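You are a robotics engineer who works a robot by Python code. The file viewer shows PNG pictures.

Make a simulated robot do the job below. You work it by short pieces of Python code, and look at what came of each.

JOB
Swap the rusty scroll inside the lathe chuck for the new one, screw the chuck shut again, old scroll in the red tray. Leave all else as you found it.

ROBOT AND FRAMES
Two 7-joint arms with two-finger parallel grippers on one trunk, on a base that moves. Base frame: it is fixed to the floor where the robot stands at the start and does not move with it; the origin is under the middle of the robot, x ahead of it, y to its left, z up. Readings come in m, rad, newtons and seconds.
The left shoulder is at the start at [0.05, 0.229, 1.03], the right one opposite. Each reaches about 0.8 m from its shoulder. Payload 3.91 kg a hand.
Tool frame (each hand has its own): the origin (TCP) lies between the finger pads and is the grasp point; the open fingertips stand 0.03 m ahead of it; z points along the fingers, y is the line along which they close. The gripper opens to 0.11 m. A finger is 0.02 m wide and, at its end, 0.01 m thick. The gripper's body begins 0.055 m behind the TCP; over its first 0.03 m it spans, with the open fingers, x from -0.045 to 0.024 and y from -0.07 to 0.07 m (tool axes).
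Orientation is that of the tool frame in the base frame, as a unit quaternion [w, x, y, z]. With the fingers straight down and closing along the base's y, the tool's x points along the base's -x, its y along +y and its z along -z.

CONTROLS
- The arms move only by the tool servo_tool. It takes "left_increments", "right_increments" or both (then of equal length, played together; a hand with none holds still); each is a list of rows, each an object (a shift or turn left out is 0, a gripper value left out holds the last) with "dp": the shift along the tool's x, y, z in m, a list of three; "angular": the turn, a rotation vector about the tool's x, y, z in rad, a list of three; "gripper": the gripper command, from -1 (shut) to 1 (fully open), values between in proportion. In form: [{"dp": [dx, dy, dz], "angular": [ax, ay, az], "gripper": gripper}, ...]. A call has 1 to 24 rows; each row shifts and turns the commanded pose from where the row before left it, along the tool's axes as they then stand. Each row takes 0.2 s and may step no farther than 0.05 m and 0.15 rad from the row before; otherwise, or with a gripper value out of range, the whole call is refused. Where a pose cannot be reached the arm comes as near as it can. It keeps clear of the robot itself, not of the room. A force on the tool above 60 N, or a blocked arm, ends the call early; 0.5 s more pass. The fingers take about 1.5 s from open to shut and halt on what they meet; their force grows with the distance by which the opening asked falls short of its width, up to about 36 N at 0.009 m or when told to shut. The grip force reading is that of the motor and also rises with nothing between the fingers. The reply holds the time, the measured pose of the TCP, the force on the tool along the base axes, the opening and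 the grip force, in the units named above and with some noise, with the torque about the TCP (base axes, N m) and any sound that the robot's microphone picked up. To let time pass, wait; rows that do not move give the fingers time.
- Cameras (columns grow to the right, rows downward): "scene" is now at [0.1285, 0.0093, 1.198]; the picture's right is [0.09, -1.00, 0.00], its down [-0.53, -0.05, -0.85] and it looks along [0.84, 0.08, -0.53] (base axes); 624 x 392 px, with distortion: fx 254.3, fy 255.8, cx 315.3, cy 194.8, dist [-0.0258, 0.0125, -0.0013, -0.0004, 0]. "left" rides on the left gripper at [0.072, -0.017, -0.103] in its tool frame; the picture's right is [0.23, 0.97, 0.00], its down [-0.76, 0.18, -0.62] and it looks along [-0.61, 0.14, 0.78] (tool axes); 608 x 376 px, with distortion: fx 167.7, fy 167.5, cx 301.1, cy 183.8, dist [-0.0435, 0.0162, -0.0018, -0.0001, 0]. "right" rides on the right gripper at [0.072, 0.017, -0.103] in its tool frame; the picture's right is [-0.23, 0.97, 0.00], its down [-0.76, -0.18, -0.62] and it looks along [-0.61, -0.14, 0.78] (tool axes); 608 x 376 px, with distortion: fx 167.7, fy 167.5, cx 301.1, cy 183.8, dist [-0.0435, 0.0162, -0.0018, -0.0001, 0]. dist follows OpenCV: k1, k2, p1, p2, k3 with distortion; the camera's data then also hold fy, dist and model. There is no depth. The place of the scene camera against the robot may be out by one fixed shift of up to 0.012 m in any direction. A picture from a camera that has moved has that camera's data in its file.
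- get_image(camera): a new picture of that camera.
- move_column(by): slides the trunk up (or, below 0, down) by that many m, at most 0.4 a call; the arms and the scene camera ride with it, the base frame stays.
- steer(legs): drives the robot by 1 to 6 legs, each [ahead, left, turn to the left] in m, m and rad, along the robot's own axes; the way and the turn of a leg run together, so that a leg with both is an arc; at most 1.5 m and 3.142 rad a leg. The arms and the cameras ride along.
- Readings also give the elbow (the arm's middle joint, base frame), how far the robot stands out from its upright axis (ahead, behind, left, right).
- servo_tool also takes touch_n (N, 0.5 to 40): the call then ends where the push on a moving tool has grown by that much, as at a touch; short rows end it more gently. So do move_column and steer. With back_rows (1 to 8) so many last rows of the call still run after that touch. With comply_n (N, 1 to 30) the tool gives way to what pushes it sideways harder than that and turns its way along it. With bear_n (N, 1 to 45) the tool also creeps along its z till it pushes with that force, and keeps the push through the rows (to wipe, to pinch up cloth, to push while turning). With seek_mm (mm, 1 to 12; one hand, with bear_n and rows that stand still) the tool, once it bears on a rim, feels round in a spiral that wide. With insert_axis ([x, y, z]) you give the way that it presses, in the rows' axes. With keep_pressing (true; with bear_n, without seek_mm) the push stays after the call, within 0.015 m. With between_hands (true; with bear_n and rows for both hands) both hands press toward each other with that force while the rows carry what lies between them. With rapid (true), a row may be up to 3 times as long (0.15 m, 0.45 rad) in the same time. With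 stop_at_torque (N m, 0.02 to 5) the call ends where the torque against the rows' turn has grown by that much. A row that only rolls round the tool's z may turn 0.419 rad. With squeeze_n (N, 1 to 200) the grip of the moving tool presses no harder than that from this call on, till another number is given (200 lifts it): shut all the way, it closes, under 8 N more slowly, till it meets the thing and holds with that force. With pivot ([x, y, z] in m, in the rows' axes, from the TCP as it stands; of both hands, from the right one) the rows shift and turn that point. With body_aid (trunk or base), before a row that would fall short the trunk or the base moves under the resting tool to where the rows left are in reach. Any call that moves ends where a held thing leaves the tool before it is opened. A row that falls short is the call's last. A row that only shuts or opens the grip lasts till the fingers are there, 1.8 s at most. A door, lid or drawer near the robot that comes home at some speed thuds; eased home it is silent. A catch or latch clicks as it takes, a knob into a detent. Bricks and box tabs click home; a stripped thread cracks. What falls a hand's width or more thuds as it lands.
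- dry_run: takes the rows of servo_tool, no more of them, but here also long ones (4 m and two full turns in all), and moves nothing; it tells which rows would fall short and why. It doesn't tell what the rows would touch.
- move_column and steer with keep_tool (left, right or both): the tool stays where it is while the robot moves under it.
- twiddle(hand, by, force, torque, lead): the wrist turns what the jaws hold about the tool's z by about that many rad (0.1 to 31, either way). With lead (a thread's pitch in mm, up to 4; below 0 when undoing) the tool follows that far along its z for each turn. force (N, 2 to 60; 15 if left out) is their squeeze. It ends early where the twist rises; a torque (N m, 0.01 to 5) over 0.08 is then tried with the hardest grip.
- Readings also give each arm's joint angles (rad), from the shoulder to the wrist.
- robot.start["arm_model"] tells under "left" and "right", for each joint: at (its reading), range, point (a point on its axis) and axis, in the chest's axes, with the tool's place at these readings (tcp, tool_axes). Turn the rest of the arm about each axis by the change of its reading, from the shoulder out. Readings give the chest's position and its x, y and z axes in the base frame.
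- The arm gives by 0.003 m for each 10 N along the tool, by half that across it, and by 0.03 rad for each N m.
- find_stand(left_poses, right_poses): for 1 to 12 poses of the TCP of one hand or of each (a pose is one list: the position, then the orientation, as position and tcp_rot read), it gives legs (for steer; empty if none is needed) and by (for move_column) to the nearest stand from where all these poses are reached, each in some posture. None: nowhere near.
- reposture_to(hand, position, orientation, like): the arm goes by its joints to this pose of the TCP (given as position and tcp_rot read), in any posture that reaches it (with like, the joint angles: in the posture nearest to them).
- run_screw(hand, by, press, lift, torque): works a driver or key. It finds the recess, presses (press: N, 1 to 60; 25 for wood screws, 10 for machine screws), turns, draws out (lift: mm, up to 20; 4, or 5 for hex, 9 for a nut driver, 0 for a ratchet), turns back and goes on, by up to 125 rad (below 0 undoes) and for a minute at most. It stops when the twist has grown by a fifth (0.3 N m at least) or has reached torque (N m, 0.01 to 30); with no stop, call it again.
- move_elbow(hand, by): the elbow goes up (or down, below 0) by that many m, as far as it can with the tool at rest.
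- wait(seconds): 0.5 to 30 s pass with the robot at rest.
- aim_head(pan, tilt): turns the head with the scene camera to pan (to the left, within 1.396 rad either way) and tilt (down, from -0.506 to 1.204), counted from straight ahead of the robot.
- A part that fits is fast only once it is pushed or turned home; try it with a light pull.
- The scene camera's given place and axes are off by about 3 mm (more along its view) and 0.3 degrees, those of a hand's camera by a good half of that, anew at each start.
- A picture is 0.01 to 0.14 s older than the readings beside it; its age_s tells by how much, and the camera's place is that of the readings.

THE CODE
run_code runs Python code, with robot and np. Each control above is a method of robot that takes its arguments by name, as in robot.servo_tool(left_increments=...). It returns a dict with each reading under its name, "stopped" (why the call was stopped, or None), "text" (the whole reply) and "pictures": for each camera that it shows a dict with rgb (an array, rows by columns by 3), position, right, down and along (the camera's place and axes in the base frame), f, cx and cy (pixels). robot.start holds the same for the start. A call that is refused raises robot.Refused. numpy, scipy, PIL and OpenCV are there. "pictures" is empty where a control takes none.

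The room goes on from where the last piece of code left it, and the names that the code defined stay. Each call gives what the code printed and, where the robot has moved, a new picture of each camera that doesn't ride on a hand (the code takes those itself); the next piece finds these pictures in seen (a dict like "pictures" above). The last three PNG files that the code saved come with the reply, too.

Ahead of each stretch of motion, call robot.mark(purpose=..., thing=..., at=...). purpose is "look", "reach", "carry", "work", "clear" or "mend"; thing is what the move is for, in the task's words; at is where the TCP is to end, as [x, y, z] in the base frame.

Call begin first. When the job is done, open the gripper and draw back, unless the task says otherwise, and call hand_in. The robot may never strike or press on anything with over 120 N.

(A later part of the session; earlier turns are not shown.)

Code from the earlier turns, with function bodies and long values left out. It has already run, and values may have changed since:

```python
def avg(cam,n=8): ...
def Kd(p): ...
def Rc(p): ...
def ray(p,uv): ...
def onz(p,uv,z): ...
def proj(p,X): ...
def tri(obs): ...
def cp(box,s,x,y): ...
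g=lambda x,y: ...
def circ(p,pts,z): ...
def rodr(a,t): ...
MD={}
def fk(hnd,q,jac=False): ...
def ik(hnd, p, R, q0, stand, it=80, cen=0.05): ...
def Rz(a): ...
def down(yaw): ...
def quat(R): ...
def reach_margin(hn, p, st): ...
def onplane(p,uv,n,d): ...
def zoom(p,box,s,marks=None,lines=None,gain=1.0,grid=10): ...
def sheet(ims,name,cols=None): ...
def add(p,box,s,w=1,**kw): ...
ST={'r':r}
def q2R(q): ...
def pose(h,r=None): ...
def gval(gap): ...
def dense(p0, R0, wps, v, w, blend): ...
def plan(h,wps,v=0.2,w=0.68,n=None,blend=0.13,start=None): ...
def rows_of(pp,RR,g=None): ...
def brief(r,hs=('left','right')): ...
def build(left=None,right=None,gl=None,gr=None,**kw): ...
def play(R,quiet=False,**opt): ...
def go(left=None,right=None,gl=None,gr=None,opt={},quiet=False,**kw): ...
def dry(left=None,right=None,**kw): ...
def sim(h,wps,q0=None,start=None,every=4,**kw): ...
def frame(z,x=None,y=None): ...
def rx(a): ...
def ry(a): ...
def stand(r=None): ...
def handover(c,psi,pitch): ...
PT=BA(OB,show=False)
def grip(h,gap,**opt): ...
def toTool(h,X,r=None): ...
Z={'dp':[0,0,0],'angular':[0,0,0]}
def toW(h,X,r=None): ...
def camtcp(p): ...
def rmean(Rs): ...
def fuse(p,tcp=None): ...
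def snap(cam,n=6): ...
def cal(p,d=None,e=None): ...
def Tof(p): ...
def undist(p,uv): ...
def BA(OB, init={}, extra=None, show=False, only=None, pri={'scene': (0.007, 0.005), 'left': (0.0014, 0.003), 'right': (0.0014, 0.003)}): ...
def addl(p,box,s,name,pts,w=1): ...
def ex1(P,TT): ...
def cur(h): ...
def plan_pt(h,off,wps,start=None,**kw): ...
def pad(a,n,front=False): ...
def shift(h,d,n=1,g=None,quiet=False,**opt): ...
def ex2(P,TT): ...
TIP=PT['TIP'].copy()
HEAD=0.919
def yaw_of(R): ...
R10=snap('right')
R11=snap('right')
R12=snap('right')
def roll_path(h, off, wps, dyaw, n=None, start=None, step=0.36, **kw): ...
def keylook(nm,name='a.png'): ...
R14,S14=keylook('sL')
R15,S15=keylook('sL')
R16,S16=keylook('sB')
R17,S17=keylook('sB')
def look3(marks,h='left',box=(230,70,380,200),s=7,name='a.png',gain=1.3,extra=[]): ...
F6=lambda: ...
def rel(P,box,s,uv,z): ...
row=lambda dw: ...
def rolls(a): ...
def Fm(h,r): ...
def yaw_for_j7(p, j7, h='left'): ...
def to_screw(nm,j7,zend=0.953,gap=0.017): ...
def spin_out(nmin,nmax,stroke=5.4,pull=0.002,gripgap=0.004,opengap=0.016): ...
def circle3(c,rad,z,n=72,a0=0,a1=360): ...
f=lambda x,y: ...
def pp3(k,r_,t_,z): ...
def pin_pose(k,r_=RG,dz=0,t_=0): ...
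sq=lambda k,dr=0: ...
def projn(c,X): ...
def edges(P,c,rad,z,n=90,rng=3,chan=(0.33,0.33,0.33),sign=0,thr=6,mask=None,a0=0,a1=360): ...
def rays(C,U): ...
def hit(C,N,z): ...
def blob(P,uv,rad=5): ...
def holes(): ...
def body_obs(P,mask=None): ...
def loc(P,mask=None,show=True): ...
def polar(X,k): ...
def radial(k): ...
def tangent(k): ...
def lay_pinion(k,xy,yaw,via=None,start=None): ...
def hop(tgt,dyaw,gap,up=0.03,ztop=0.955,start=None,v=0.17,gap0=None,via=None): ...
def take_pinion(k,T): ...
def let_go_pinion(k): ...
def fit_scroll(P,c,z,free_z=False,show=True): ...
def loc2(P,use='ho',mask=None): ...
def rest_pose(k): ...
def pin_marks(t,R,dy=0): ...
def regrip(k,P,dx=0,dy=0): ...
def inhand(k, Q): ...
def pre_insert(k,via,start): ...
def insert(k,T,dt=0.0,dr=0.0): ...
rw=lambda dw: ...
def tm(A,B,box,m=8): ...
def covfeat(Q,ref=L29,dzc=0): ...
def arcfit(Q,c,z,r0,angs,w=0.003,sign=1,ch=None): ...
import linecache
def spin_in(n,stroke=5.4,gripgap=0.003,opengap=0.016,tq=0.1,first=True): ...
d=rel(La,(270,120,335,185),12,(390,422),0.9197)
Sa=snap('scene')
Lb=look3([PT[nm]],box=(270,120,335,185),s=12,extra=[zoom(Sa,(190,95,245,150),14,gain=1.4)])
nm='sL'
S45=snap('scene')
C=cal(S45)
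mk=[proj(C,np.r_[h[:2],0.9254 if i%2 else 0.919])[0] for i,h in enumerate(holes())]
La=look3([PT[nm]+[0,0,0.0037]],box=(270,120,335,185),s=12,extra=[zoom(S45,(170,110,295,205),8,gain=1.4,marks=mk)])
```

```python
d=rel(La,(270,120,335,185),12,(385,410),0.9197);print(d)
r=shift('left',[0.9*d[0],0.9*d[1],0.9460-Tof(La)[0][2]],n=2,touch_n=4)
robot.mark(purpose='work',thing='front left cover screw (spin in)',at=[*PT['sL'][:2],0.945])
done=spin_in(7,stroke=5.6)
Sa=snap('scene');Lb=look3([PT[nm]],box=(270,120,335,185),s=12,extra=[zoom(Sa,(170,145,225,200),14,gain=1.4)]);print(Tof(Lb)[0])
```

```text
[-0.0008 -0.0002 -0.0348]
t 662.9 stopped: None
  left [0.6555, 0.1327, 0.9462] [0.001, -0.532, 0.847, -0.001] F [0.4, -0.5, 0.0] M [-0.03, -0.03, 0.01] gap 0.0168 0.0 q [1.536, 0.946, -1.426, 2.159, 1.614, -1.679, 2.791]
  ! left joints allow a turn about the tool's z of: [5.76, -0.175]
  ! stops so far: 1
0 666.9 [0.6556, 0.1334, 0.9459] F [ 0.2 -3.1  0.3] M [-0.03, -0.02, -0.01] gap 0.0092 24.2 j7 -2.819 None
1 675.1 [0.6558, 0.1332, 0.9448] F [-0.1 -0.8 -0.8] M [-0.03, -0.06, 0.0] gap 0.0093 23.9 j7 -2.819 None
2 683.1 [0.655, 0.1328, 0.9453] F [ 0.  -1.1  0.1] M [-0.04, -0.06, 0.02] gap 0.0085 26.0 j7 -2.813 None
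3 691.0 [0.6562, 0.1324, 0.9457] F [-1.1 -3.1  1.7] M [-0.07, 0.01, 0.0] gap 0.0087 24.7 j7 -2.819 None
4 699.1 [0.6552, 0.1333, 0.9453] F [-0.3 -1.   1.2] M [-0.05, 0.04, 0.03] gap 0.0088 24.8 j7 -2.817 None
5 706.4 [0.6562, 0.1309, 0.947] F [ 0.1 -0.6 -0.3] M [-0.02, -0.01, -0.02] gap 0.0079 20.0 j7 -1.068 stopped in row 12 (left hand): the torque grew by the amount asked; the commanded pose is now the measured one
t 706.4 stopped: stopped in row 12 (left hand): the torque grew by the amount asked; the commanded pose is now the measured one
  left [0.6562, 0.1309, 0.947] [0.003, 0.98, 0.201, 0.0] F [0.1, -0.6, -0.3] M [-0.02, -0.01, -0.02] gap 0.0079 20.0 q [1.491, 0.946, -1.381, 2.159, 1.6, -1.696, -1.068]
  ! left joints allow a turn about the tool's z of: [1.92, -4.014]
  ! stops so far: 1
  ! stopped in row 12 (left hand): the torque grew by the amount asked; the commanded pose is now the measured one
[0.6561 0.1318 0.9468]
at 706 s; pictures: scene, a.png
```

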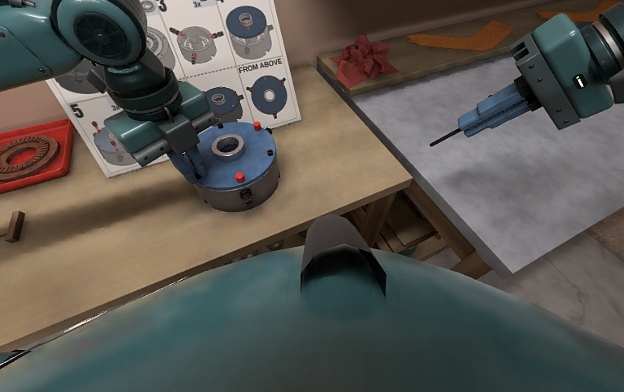

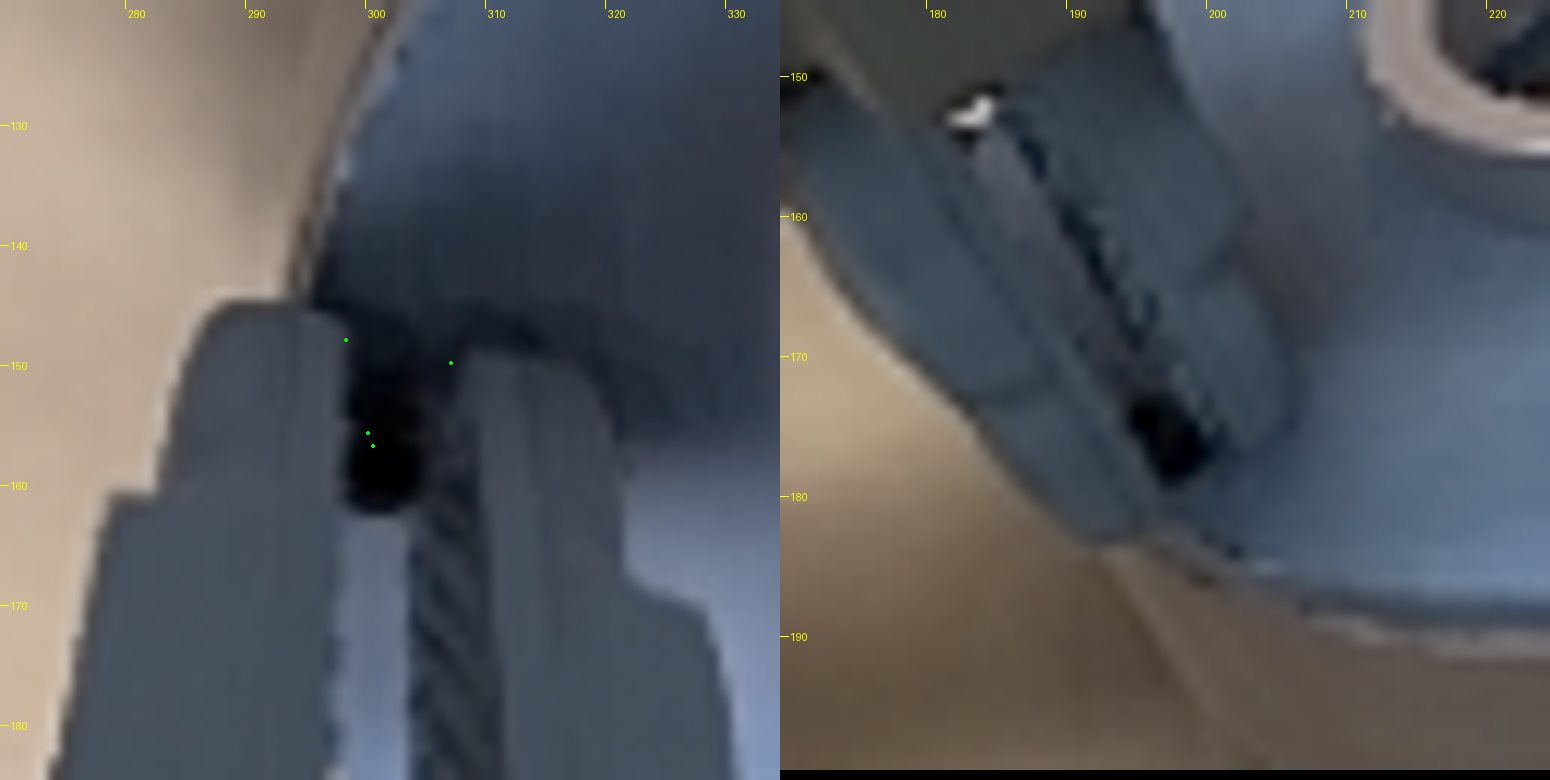

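```python
print(stand(),pose('right'),ST['r']['right_joint angles'],MD['right']['rng'])
q0=np.array(ST['r']['right_joint angles'])
for st in [stand(),(0.245,0.058,-0.177,stand()[3])]:
    print('stand',st)
    for nm in ['sR','sL','sB']:
        p=np.r_[PT[nm][:2],1.003]
        for y in [0]:
            q,e,a,el=ik('right',p,down(y),q0,st,it=200);print(nm,y,q.round(2),round(e,4),round(a,3),el.round(2))
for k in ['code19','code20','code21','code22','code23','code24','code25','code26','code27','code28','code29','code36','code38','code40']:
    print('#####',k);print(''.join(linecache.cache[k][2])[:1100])
```

```text
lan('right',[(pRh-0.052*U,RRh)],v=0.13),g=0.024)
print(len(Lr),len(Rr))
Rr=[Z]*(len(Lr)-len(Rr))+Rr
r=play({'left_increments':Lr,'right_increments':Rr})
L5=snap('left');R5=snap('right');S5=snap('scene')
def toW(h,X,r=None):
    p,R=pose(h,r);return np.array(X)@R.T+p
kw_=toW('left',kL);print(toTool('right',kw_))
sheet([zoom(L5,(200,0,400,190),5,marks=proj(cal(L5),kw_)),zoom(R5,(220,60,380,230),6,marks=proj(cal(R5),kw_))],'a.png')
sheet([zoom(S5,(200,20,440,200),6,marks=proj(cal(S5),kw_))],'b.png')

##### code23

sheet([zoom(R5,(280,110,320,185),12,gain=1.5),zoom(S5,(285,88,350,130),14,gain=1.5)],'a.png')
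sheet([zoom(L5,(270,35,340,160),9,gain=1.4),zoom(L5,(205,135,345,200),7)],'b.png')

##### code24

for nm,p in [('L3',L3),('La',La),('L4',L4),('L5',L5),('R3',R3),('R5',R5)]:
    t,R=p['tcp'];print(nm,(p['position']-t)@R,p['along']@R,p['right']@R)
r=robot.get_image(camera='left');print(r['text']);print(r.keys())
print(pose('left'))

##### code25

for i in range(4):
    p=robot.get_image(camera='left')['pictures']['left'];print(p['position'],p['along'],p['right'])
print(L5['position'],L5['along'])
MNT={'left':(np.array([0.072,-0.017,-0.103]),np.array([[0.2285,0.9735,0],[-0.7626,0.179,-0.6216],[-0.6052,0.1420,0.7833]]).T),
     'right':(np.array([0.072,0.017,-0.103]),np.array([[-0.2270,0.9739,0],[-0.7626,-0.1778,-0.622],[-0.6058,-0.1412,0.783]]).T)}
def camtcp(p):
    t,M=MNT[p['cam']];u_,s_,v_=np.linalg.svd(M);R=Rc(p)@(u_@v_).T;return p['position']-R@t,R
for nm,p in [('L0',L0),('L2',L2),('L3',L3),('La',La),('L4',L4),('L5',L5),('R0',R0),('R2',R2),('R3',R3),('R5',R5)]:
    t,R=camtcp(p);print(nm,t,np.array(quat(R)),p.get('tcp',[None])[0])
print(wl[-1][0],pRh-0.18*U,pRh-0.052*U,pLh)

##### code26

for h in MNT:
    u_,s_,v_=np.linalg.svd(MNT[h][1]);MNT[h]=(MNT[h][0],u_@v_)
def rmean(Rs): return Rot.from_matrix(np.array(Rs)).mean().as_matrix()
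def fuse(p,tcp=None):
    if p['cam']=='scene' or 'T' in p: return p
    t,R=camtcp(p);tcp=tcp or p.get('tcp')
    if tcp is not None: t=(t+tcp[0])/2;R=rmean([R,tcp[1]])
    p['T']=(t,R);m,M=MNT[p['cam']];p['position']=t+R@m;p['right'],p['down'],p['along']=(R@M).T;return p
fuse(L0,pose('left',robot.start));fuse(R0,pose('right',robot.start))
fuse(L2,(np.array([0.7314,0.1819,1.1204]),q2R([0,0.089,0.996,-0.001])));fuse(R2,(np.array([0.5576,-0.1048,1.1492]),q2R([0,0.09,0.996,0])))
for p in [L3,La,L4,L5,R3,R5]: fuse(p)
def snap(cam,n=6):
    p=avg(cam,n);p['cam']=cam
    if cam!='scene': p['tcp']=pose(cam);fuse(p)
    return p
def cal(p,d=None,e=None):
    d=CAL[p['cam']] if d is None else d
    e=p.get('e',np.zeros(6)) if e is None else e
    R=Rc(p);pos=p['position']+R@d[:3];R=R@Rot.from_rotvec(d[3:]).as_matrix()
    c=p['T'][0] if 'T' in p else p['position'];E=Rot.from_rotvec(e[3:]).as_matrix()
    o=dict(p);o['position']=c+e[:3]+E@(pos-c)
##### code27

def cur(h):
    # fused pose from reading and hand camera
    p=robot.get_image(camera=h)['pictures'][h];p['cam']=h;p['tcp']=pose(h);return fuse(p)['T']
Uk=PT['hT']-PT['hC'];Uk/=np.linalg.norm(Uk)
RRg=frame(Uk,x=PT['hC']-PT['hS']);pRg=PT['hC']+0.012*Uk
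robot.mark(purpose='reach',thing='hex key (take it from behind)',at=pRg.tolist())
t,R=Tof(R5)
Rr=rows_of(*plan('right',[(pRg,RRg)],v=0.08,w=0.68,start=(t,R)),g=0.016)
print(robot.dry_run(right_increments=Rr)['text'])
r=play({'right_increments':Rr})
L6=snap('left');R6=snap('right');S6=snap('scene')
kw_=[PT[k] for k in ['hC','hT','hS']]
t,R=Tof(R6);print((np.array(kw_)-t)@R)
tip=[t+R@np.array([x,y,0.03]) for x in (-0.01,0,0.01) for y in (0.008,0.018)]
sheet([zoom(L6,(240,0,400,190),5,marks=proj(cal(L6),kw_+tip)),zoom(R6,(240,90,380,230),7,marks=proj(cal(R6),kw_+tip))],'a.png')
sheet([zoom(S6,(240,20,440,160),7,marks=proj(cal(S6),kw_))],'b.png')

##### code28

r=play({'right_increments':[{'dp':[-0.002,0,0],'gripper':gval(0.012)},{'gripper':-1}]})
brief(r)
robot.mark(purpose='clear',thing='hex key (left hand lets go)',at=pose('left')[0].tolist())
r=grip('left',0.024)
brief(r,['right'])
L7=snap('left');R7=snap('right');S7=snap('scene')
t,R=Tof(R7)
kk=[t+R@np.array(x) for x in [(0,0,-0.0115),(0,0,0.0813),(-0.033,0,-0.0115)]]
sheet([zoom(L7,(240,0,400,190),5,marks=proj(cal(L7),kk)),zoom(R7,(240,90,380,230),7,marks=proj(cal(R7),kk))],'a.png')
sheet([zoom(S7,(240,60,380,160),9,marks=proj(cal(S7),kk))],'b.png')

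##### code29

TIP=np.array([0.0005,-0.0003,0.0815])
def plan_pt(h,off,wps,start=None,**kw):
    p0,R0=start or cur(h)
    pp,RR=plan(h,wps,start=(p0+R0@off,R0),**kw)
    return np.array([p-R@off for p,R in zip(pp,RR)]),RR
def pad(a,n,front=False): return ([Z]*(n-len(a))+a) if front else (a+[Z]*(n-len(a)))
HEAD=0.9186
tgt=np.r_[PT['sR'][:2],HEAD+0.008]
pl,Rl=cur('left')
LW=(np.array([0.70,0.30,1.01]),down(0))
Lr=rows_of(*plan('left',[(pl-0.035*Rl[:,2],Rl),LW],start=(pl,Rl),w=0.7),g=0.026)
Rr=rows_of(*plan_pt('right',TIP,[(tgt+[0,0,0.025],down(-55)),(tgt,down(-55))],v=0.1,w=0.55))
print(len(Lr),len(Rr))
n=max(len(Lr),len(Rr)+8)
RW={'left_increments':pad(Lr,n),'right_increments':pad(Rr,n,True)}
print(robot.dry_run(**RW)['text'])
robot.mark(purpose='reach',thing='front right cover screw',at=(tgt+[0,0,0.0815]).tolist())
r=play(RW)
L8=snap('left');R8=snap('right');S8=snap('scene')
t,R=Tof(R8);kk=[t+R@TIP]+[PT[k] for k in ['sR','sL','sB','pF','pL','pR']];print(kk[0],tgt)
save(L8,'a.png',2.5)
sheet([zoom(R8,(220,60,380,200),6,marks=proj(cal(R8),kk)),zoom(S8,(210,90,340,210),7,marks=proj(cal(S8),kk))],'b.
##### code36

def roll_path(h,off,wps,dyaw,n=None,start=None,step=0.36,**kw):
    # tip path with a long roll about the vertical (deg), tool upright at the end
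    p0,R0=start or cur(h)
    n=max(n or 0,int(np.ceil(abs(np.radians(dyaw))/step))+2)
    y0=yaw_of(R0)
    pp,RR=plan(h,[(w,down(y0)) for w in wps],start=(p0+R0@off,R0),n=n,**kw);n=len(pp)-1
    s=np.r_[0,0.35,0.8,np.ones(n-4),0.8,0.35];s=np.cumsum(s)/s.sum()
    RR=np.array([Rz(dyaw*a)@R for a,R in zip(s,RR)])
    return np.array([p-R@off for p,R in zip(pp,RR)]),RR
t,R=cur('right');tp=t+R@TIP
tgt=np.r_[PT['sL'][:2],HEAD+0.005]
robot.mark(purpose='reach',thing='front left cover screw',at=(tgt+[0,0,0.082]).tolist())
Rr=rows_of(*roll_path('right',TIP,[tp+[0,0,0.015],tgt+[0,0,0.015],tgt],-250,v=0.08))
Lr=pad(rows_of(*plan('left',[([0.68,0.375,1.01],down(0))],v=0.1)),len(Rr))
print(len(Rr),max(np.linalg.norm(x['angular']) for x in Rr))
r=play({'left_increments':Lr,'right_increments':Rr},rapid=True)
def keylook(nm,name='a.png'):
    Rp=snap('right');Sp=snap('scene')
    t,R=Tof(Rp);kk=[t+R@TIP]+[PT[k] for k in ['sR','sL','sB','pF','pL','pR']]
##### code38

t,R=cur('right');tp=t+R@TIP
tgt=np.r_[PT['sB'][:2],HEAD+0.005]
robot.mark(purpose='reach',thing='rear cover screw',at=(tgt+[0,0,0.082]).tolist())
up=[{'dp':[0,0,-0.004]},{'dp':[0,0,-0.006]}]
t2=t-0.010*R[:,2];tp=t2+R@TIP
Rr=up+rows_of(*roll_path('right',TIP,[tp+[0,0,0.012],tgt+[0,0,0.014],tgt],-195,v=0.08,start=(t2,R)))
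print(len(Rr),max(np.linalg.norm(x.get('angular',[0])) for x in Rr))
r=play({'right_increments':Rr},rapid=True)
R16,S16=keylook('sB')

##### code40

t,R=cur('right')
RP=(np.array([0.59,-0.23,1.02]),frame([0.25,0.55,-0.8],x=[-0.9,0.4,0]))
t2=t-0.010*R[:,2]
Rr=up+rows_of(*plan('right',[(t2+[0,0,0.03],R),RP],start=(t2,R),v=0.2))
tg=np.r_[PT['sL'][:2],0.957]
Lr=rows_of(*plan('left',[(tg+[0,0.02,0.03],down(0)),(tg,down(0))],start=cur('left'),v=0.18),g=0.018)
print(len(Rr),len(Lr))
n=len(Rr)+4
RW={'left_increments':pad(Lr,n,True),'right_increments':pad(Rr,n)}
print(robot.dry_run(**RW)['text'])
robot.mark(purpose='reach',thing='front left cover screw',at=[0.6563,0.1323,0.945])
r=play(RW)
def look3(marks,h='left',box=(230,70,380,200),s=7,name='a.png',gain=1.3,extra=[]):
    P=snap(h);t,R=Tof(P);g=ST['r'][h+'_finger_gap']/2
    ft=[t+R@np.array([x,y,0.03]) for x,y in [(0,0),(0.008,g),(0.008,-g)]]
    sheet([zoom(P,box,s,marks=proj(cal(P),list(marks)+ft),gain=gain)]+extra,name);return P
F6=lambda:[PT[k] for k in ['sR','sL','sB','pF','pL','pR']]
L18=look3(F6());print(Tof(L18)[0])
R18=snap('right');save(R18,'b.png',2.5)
at 706 s; pictures: none, as the robot has not moved
```

```python
print(stand(),pose('right'),ST['r']['right_joint angles'],MD['right']['rng'].round(2).tolist())
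q0=np.array(ST['r']['right_joint angles'])
for st in [stand(),(0.245,0.058,-0.177,stand()[3])]:
    print('stand',st)
    for nm in ['sR','sL','sB']:
        p=np.r_[PT[nm][:2],1.003]
        for y in [0]:
            q,e,a,el=ik('right',p,down(y),q0,st,it=200);print(nm,y,q.round(2),round(e,4),round(a,3),el.round(2))
print(ST['r']['text'])
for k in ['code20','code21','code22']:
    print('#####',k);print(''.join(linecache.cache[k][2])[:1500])
```

```text
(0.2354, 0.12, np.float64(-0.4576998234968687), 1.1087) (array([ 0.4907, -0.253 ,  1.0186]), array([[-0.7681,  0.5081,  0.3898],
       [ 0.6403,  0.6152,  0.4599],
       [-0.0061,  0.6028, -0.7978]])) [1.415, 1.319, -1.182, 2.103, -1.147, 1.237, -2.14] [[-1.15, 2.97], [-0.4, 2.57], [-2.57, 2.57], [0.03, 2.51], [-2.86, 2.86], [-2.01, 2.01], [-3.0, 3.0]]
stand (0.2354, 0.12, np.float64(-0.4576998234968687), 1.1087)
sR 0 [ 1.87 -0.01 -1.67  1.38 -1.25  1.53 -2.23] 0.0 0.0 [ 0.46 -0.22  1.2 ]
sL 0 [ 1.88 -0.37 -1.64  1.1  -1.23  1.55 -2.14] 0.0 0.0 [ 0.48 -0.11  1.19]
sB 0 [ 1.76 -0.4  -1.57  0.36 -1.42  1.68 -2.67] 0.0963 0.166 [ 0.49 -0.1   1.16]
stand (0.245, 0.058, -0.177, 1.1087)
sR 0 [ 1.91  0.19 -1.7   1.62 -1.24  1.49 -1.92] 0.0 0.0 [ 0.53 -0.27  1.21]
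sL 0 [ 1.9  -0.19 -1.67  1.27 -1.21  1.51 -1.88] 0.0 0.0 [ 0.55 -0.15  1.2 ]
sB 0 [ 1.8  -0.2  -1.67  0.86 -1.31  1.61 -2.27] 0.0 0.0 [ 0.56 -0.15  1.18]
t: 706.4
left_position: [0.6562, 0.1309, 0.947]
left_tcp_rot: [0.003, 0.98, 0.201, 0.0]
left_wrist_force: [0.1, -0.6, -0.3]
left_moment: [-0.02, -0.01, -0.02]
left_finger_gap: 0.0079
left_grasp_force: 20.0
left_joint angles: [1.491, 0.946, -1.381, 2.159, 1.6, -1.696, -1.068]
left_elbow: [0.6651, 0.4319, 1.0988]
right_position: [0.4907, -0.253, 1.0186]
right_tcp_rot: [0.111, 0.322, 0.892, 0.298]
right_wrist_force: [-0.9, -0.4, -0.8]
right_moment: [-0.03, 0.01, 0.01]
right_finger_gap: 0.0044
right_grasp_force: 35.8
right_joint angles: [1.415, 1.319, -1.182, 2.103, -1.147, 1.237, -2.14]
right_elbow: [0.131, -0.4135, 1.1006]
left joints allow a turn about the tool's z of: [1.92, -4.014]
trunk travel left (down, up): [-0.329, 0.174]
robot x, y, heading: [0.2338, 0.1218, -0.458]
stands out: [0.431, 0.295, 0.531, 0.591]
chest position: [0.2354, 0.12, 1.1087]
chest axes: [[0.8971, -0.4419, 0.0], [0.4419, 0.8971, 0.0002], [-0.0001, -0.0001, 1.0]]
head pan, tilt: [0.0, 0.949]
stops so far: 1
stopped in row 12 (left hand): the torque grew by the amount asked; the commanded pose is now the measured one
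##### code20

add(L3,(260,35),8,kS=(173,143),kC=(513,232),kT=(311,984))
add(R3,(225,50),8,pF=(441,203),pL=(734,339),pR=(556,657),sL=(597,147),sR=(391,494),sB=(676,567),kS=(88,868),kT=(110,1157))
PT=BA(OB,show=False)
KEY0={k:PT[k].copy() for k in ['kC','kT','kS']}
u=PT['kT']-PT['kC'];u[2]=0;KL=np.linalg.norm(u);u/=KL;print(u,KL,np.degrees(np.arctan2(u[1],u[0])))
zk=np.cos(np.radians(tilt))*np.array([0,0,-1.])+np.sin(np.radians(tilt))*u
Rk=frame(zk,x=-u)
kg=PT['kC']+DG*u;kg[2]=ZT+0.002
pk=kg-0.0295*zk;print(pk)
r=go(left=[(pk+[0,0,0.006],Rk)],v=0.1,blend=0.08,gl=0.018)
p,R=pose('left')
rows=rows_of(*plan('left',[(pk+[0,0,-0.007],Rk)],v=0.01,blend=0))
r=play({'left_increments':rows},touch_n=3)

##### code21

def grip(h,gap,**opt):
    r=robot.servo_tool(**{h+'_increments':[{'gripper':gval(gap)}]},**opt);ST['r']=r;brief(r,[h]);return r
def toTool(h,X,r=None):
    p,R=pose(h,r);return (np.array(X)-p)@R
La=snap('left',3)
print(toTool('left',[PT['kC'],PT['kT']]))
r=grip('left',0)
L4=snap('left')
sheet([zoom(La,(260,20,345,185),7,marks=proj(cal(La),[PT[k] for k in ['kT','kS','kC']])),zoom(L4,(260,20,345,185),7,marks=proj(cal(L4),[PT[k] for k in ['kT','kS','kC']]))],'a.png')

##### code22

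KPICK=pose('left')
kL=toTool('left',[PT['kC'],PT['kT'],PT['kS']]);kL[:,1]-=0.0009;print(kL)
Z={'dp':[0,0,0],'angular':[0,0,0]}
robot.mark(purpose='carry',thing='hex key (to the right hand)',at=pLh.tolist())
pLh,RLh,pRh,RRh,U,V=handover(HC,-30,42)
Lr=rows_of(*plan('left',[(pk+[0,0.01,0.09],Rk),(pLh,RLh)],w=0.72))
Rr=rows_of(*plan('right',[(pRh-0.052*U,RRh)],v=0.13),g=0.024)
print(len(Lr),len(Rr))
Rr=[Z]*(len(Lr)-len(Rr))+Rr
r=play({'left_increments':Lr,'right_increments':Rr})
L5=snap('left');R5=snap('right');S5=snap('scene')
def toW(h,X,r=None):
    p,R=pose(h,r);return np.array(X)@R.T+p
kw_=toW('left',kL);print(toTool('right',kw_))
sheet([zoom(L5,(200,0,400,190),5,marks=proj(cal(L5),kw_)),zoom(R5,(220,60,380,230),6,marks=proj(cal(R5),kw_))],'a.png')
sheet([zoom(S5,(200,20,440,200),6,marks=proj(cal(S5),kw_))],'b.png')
at 706 s; pictures: none, as the robot has not moved
```

```python
robot.mark(purpose='clear',thing='front left cover screw',at=[0.727,0.32,1.015])
grip('left',0.018)
t,R=cur('left');dy=(14-yaw_of(R))%360;print(dy)
r=hop(np.array([0.727,0.32,1.015]),dy,0.024,start=(t,R),ztop=1.0,v=0.15)
robot.mark(purpose='reach',thing='cover screws (stand for the hex key)',at=[0.592,-0.231,1.02])
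r=robot.steer(legs=[[0.0255,-0.056,0.275]]);ST['r']=r;brief(r);print(stand())
S=snap('scene');C=cal(S);mk=[proj(C,np.r_[h[:2],0.9254 if i%2 else 0.919])[0] for i,h in enumerate(holes())]
zoom(S,(215,100,340,205),10,gain=1.4,marks=mk).save('a.png')
```

```text
t 706.9 stopped: None
  left [0.6562, 0.1309, 0.947] [0.003, 0.98, 0.201, 0.0] F [-0.6, 1.3, -0.2] M [-0.01, 0.0, 0.01] gap 0.0178 0.1 q [1.491, 0.946, -1.381, 2.159, 1.6, -1.696, -1.068]
  ! left joints allow a turn about the tool's z of: [1.92, -4.014]
  ! stops so far: 1
170.86606130267347
t 710.6 stopped: None
  left [0.7256, 0.3222, 1.014] [-0.002, -0.124, 0.992, -0.003] F [-0.2, 0.7, -0.1] M [0.01, -0.03, -0.01] gap 0.024 0.1 q [1.599, 1.48, -1.288, 2.026, 1.717, -1.847, 1.272]
  ! left joints allow a turn about the tool's z of: [4.189, -1.745]
  ! stops so far: 1
t 712.1 stopped: None
  left [0.6603, 0.3862, 1.0137] [-0.002, -0.255, 0.967, -0.001] F [0.3, -0.6, -0.9] M [0.01, 0.03, 0.04] gap 0.024 0.1 q [1.6, 1.478, -1.288, 2.025, 1.717, -1.848, 1.271]
  right [0.5884, -0.2303, 1.0188] [0.07, 0.197, 0.927, 0.31] F [-0.5, 0.5, -0.1] M [-0.03, 0.0, 0.02] gap 0.0044 36.0 q [1.41, 1.321, -1.185, 2.105, -1.15, 1.23, -2.143]
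  ! stops so far: 1
(0.2424, 0.0583, np.float64(-0.18505922383898413), 1.1116)
at 712 s; pictures: scene, a.png
```

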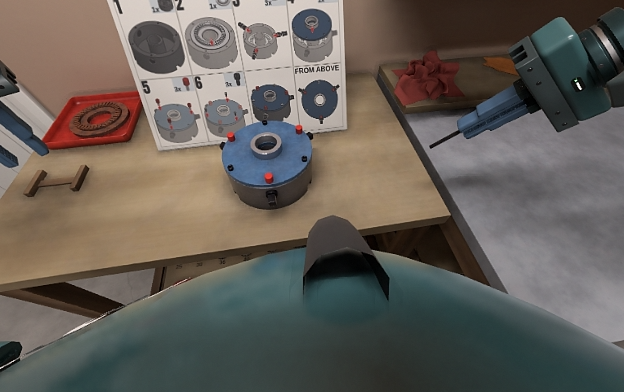

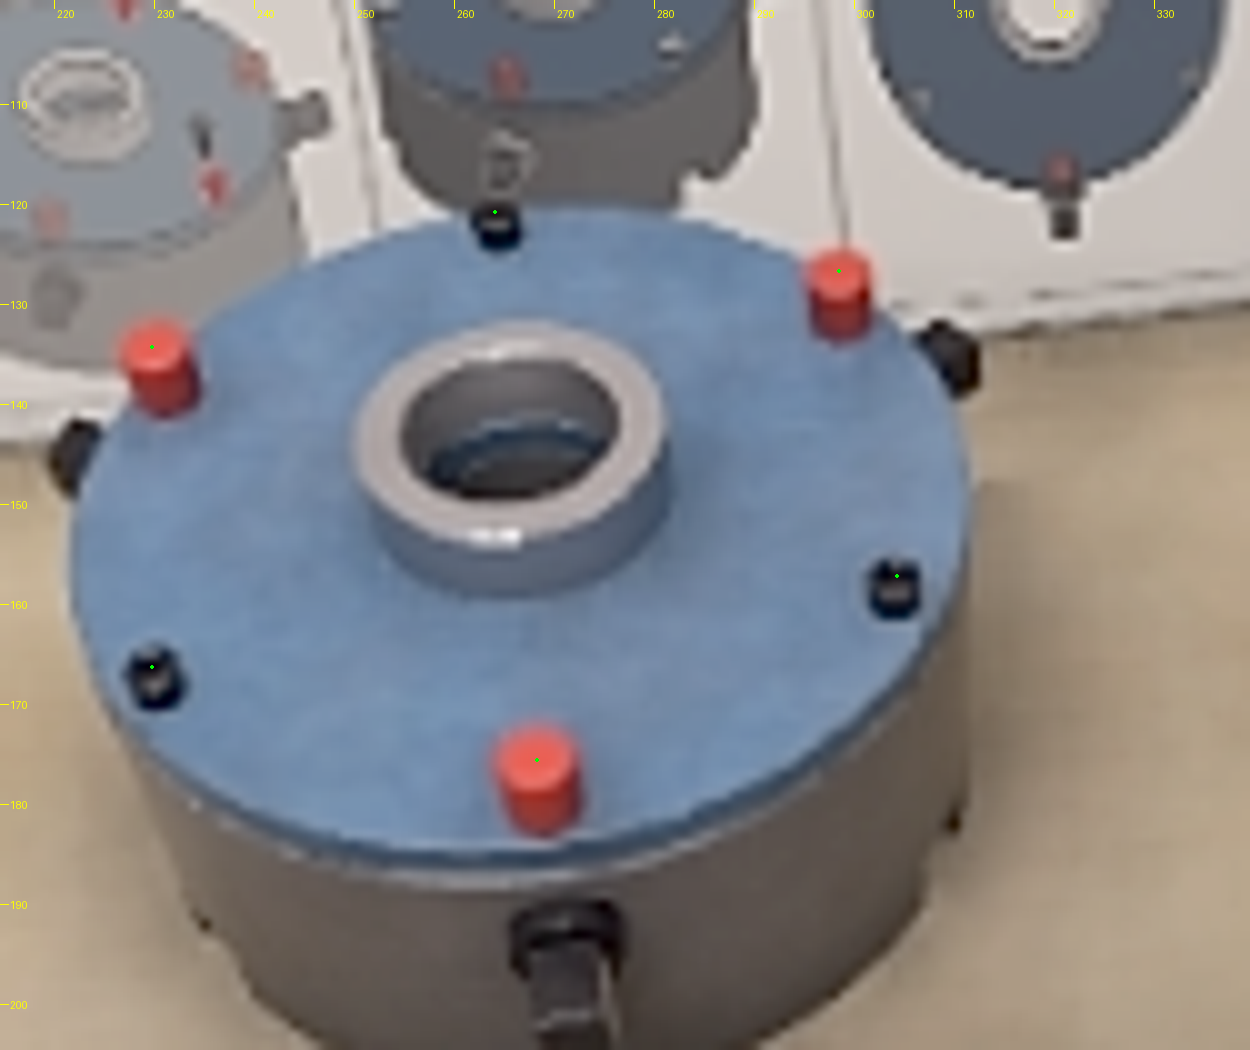

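```python
nm='sL';tgt=np.r_[PT[nm][:2],HEAD+0.005]
robot.mark(purpose='reach',thing='front left cover screw',at=(tgt+[0,0,0.082]).tolist())
Rr=rows_of(*plan_pt('right',TIP,[(tgt+[-0.004,-0.03,0.035],down(-4)),(tgt,down(-4))],v=0.16,w=0.55))
print(len(Rr),robot.dry_run(right_increments=Rr[:24])['text'])
r=play({'right_increments':Rr+[Z]})
Ra,Sa=keylook(nm)
```

```text
14 every row is in reach
t 715.1 stopped: None
  right [0.6554, 0.1351, 1.0093] [0.0, 0.036, 0.999, 0.002] F [-0.6, 0.2, 0.4] M [-0.04, 0.03, -0.02] gap 0.0044 35.9 q [1.749, -0.206, -1.489, 1.253, -1.417, 1.663, -1.782]
  ! right joints allow a turn about the tool's z of: [4.887, -1.222]
  ! stops so far: 1
tip [0.6559 0.1342 0.9264] screw [0.6563 0.1323 0.916 ] z [ 0.0007  0.0043 -1.    ] yaw -4.082203862851658
at 715 s; pictures: scene, a.png
```

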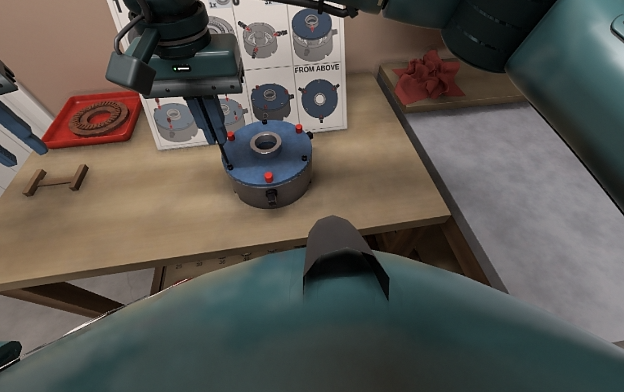

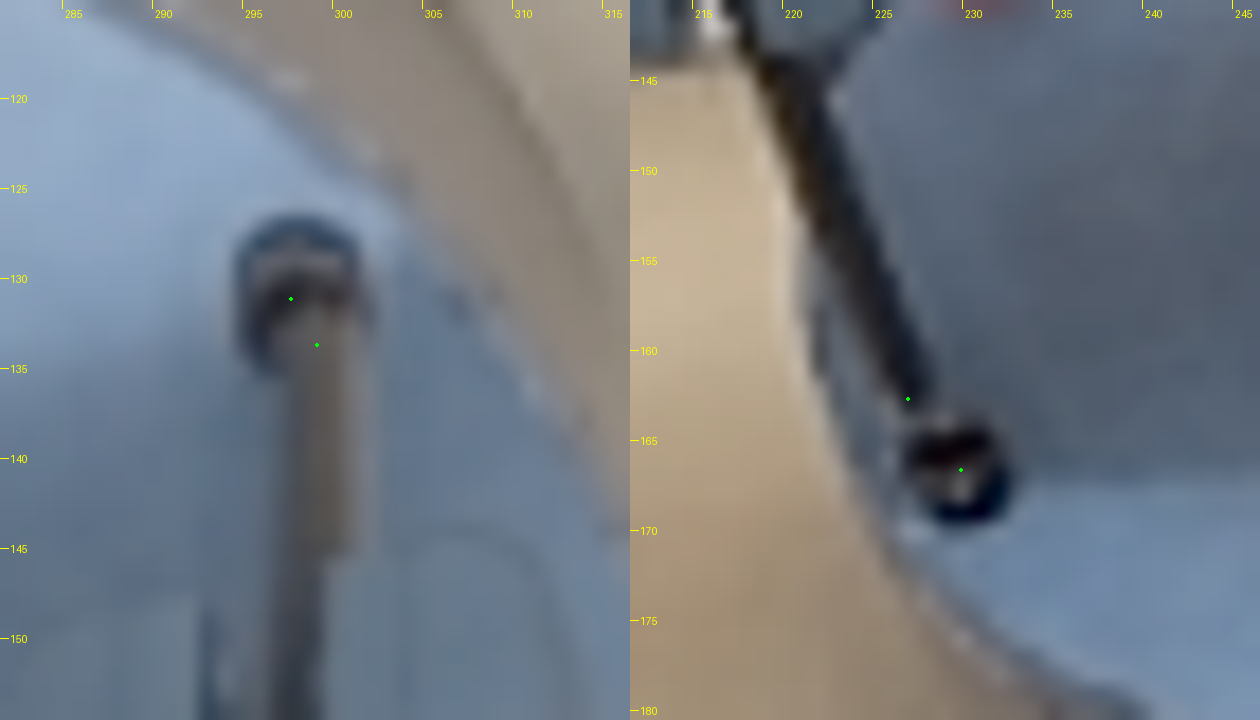

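```python
r=shift('right',[0.0005,-0.0012,-0.0028],quiet=True)
robot.mark(purpose='work',thing='front left cover screw (tighten)',at=[0.6563,0.1323,0.998])
r=robot.run_screw(hand='right',by=8,press=10,lift=5);ST['r']=r;brief(r,['right']);print({k:v for k,v in r.items() if k not in robot.start})
Ra,Sa=keylook('sL')
```

```text
t 780.1 stopped: None
  right [0.6568, 0.1297, 1.0052] [0.01, 0.802, -0.597, 0.009] F [-0.2, -0.6, -1.1] M [-0.01, 0.01, -0.01] gap 0.0044 35.7 q [1.934, -0.222, -1.714, 1.241, -1.171, 1.508, 2.515]
  ! stops so far: 1
  ! turned: 1.763
{'stops so far': 1, 'turned': 1.763}
tip [0.6583 0.1273 0.9237] screw [0.6563 0.1323 0.916 ] z [ 0.0028 -0.0261 -0.9997] yaw 106.60045237600384
at 780 s; pictures: scene, a.png
```

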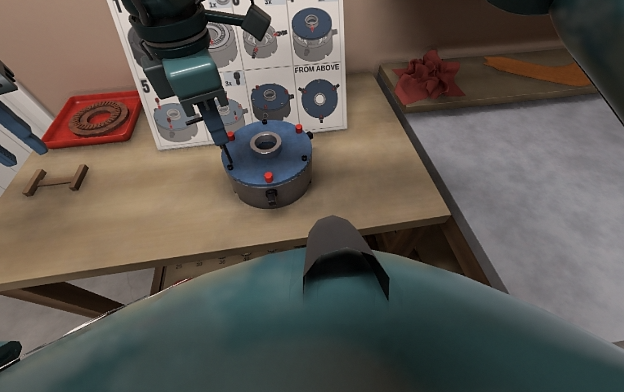

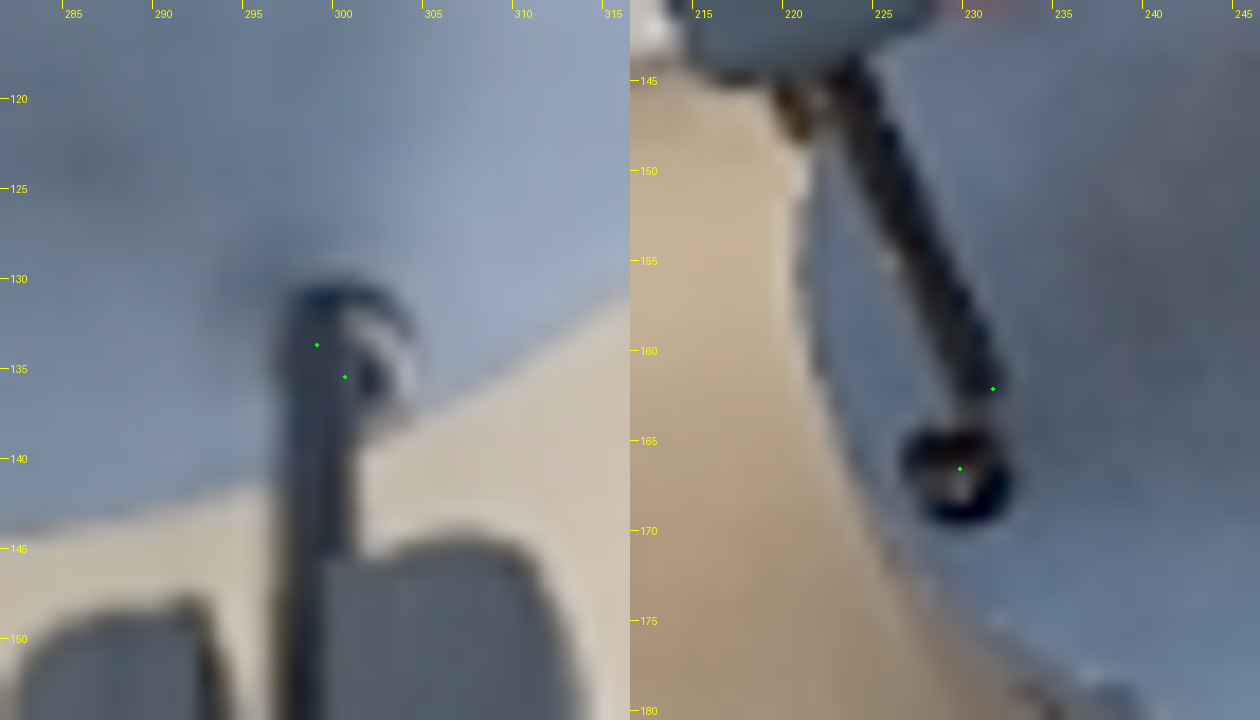

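```python
nm='sL';PT['sL'][:2]=[0.6563,0.1327]
tgt=np.r_[PT[nm][:2],HEAD+0.0035]
robot.mark(purpose='reach',thing='front left cover screw',at=(tgt+[0,0,0.082]).tolist())
t,R=cur('right');tp=t+R@TIP
Rr=rows_of(*roll_path('right',TIP,[(tp+tgt)/2+[0,0,0.002],tgt],200,v=0.03,start=(t,R)))
r=play({'right_increments':Rr+[Z]},rapid=True)
Ra,Sa=keylook(nm)
```

```text
t 783.2 stopped: None
  right [0.656, 0.1324, 1.0053] [0.001, 0.451, 0.892, 0.001] F [-0.2, -0.4, -0.1] M [0.02, -0.01, -0.01] gap 0.0044 35.8 q [1.754, -0.208, -1.501, 1.253, -1.412, 1.656, -0.916]
  ! right joints allow a turn about the tool's z of: [4.014, -2.094]
  ! stops so far: 1
tip [0.6559 0.1332 0.9235] screw [0.6563 0.1327 0.916 ] z [ 0.0022 -0.0007 -1.    ] yaw -53.649026628110434
at 783 s; pictures: scene, a.png
```

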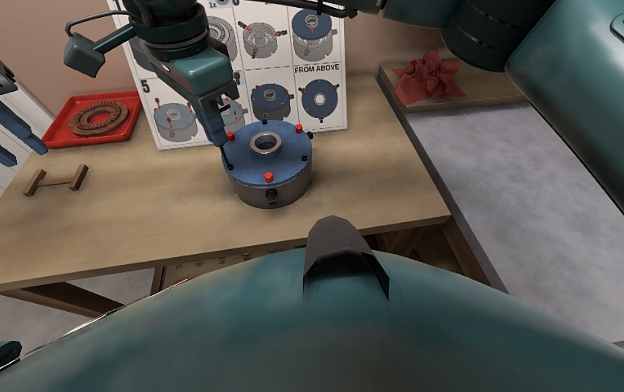

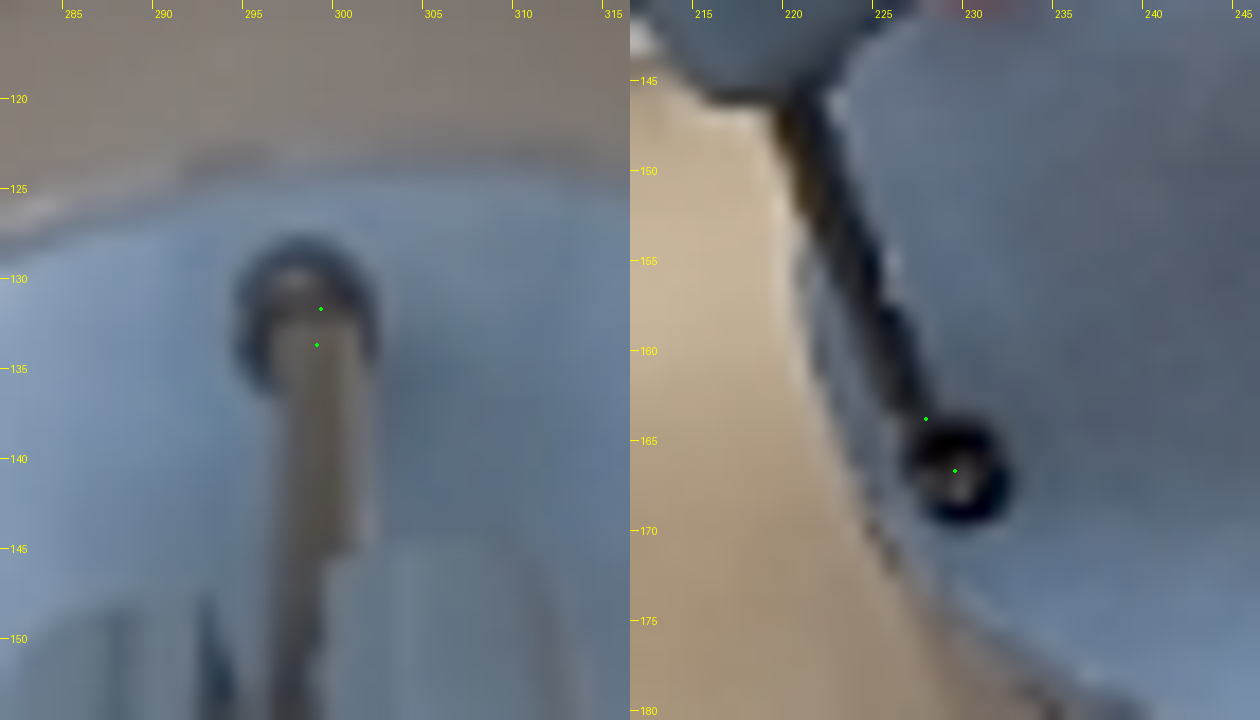

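```python
sheet([zoom(q,(289,122,311,150),16,gain=1.6,grid=5) for q in (R10,R11,R12,R14,R15,R16,R17,Ra)],'a.png',cols=4)
for q in (R10,R11,R12,R14,R15,R16,R17,Ra):
    t,R=Tof(q);print((t+R@TIP).round(4),R[:,2].round(3),round(yaw_of(R)))
```

```text
[0.6554 0.0074 0.9201] [-0.008 -0.002 -1.   ] 126
[0.655  0.0074 0.9186] [ 0.001 -0.005 -1.   ] -160
[0.6539 0.0077 0.9214] [-0.002 -0.004 -1.   ] -159
[0.6569 0.1331 0.9243] [-0.001  0.007 -1.   ] 141
[0.6552 0.1317 0.916 ] [-0.004 -0.    -1.   ] -41
[0.7654 0.0687 0.9232] [-0.001  0.003 -1.   ] 124
[0.7632 0.0688 0.9162] [-0.005 -0.002 -1.   ] -92
[0.6559 0.1332 0.9235] [ 0.002 -0.001 -1.   ] -54
at 783 s; pictures: a.png
```

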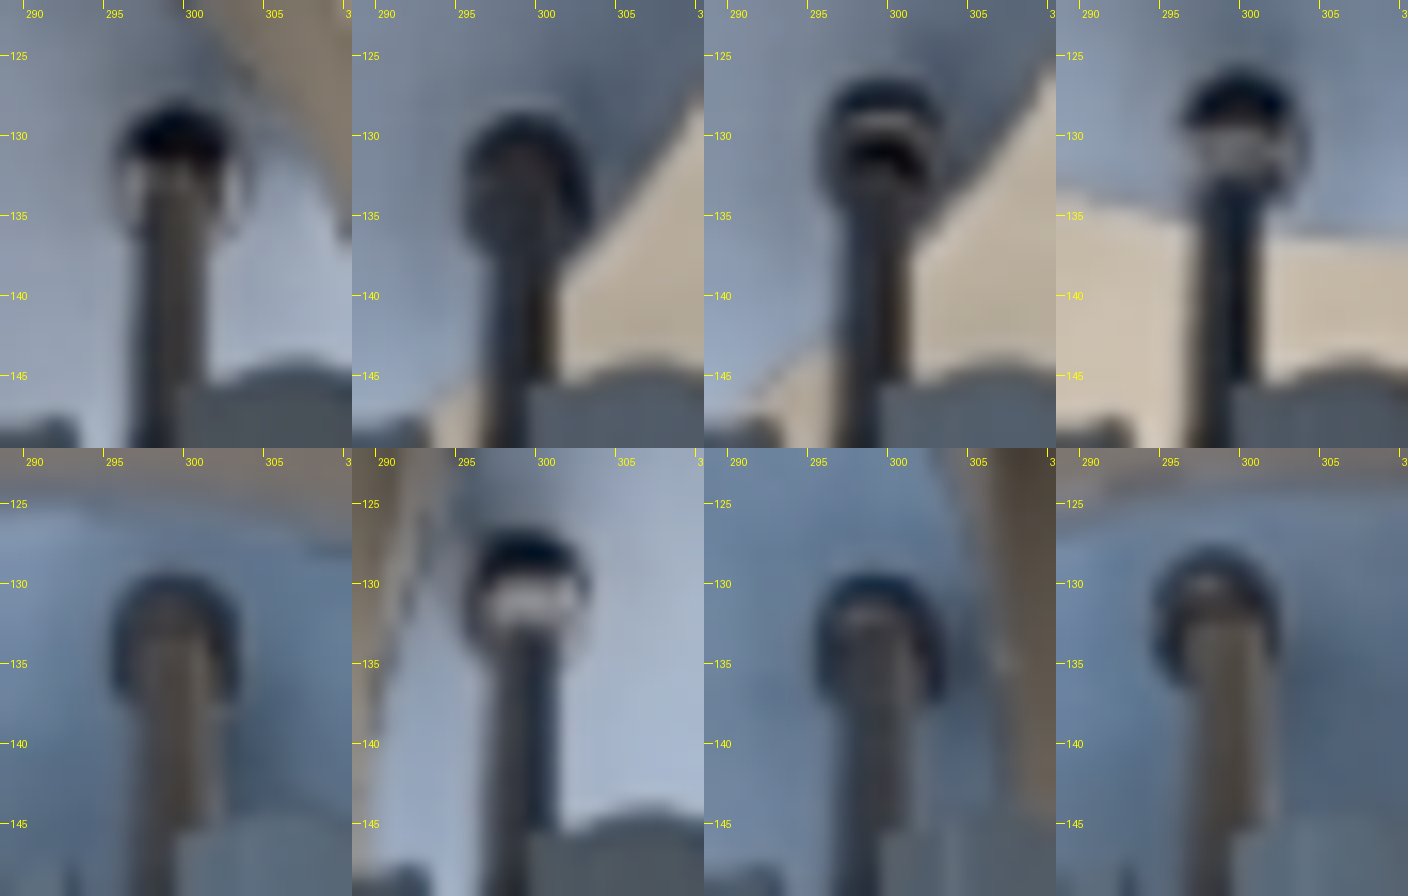

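```python
robot.mark(purpose='work',thing='front left cover screw (tighten)',at=[0.6563,0.1323,0.998])
r=play({'right_increments':[{'dp':[-0.0004,-0.0012,0.002]},{'dp':[0,0,0.0022]},Z]},quiet=True)
r=play({'right_increments':[{'angular':[0,0,0.1]}]*22},bear_n=6,stop_at_torque=0.25)
Rb,Sb=keylook(nm)
```

```text
t 787.1 stopped: stopped in row 14 (right hand): the torque grew by the amount asked; the commanded pose is now the measured one
  right [0.6551, 0.1311, 0.9954] [0.001, 0.874, 0.486, -0.001] F [0.3, -0.1, 0.7] M [0.02, -0.05, 0.04] gap 0.0045 35.1 q [1.78, -0.202, -1.56, 1.262, -1.365, 1.606, 0.271]
  ! right joints allow a turn about the tool's z of: [2.793, -3.142]
  ! stops so far: 1
  ! stopped in row 14 (right hand): the torque grew by the amount asked; the commanded pose is now the measured one
tip [0.6559 0.1318 0.9147] screw [0.6563 0.1327 0.916 ] z [-0.0015 -0.003  -1.    ] yaw -121.87586277088674
at 787 s; pictures: scene, a.png
```

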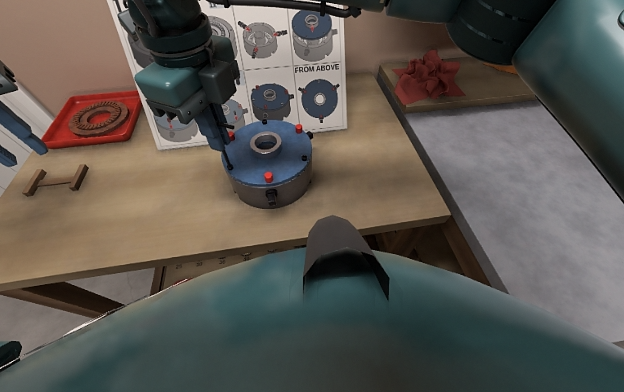

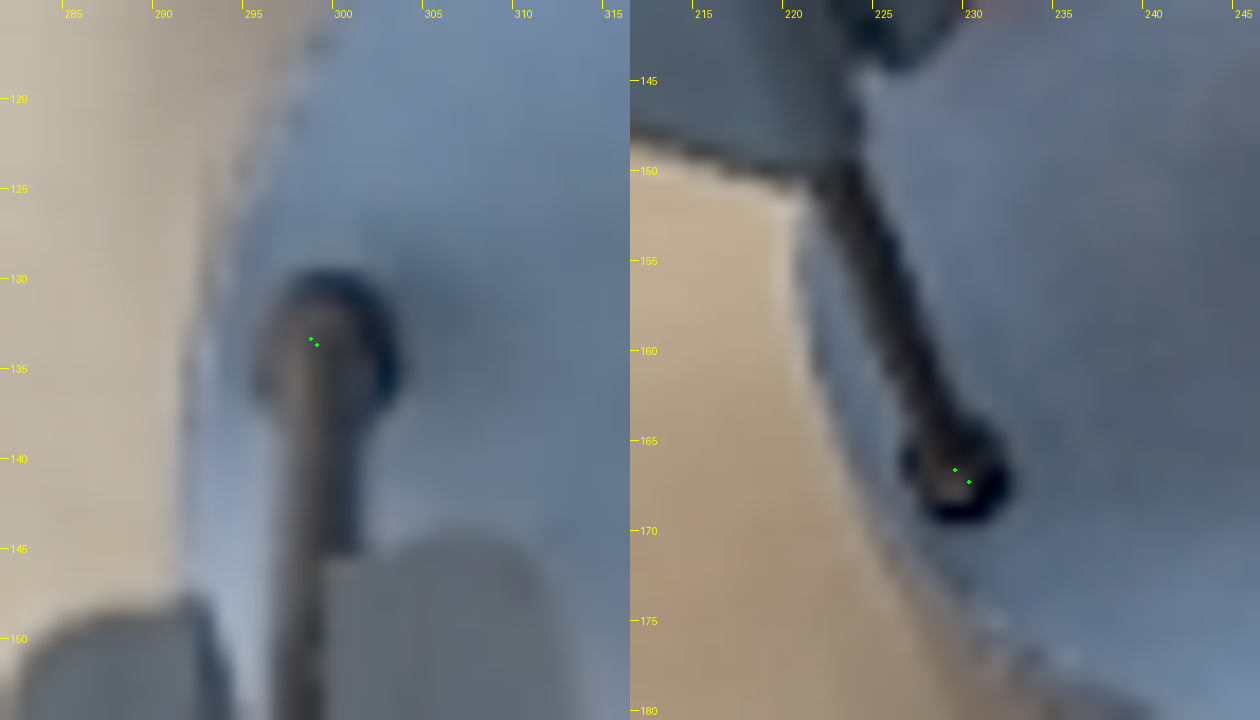

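```python
def tighten(tq=0.5,step=0.08,nmax=12,gapmax=0.0056):
    tot=0
    for i in range(nmax):
        r=play({'right_increments':[{'angular':[0,0,step],'dp':[0,0,0.0015 if i==0 else 0]}]},quiet=True);tot+=step
        M=r['right_moment'];print(round(tot,2),r['t'],'M',M,'F',r['right_wrist_force'],'gap',r['right_finger_gap'],'j7',r['right_joint angles'][6],'z',r['right_position'][2],r['stopped'],[l for l in r['text'].split('\n') if 'sound' in l or 'heard' in l])
        if M[2]>=tq or r['right_finger_gap']>gapmax or r['stopped']: break
    return r
r=tighten(0.5,nmax=8)
```

```text
0.08 787.7 M [0.0, 0.1, 0.37] F [1.0, -0.1, 4.0] gap 0.0045 j7 0.339 z 0.9954 None []
0.16 788.2 M [0.09, 0.23, 0.37] F [-0.5, 0.2, 4.6] gap 0.005 j7 0.414 z 0.9954 None []
0.24 788.7 M [-0.05, 0.27, 0.38] F [0.8, 0.7, 5.2] gap 0.0058 j7 0.49 z 0.9971 None []
at 789 s; pictures: scene
```

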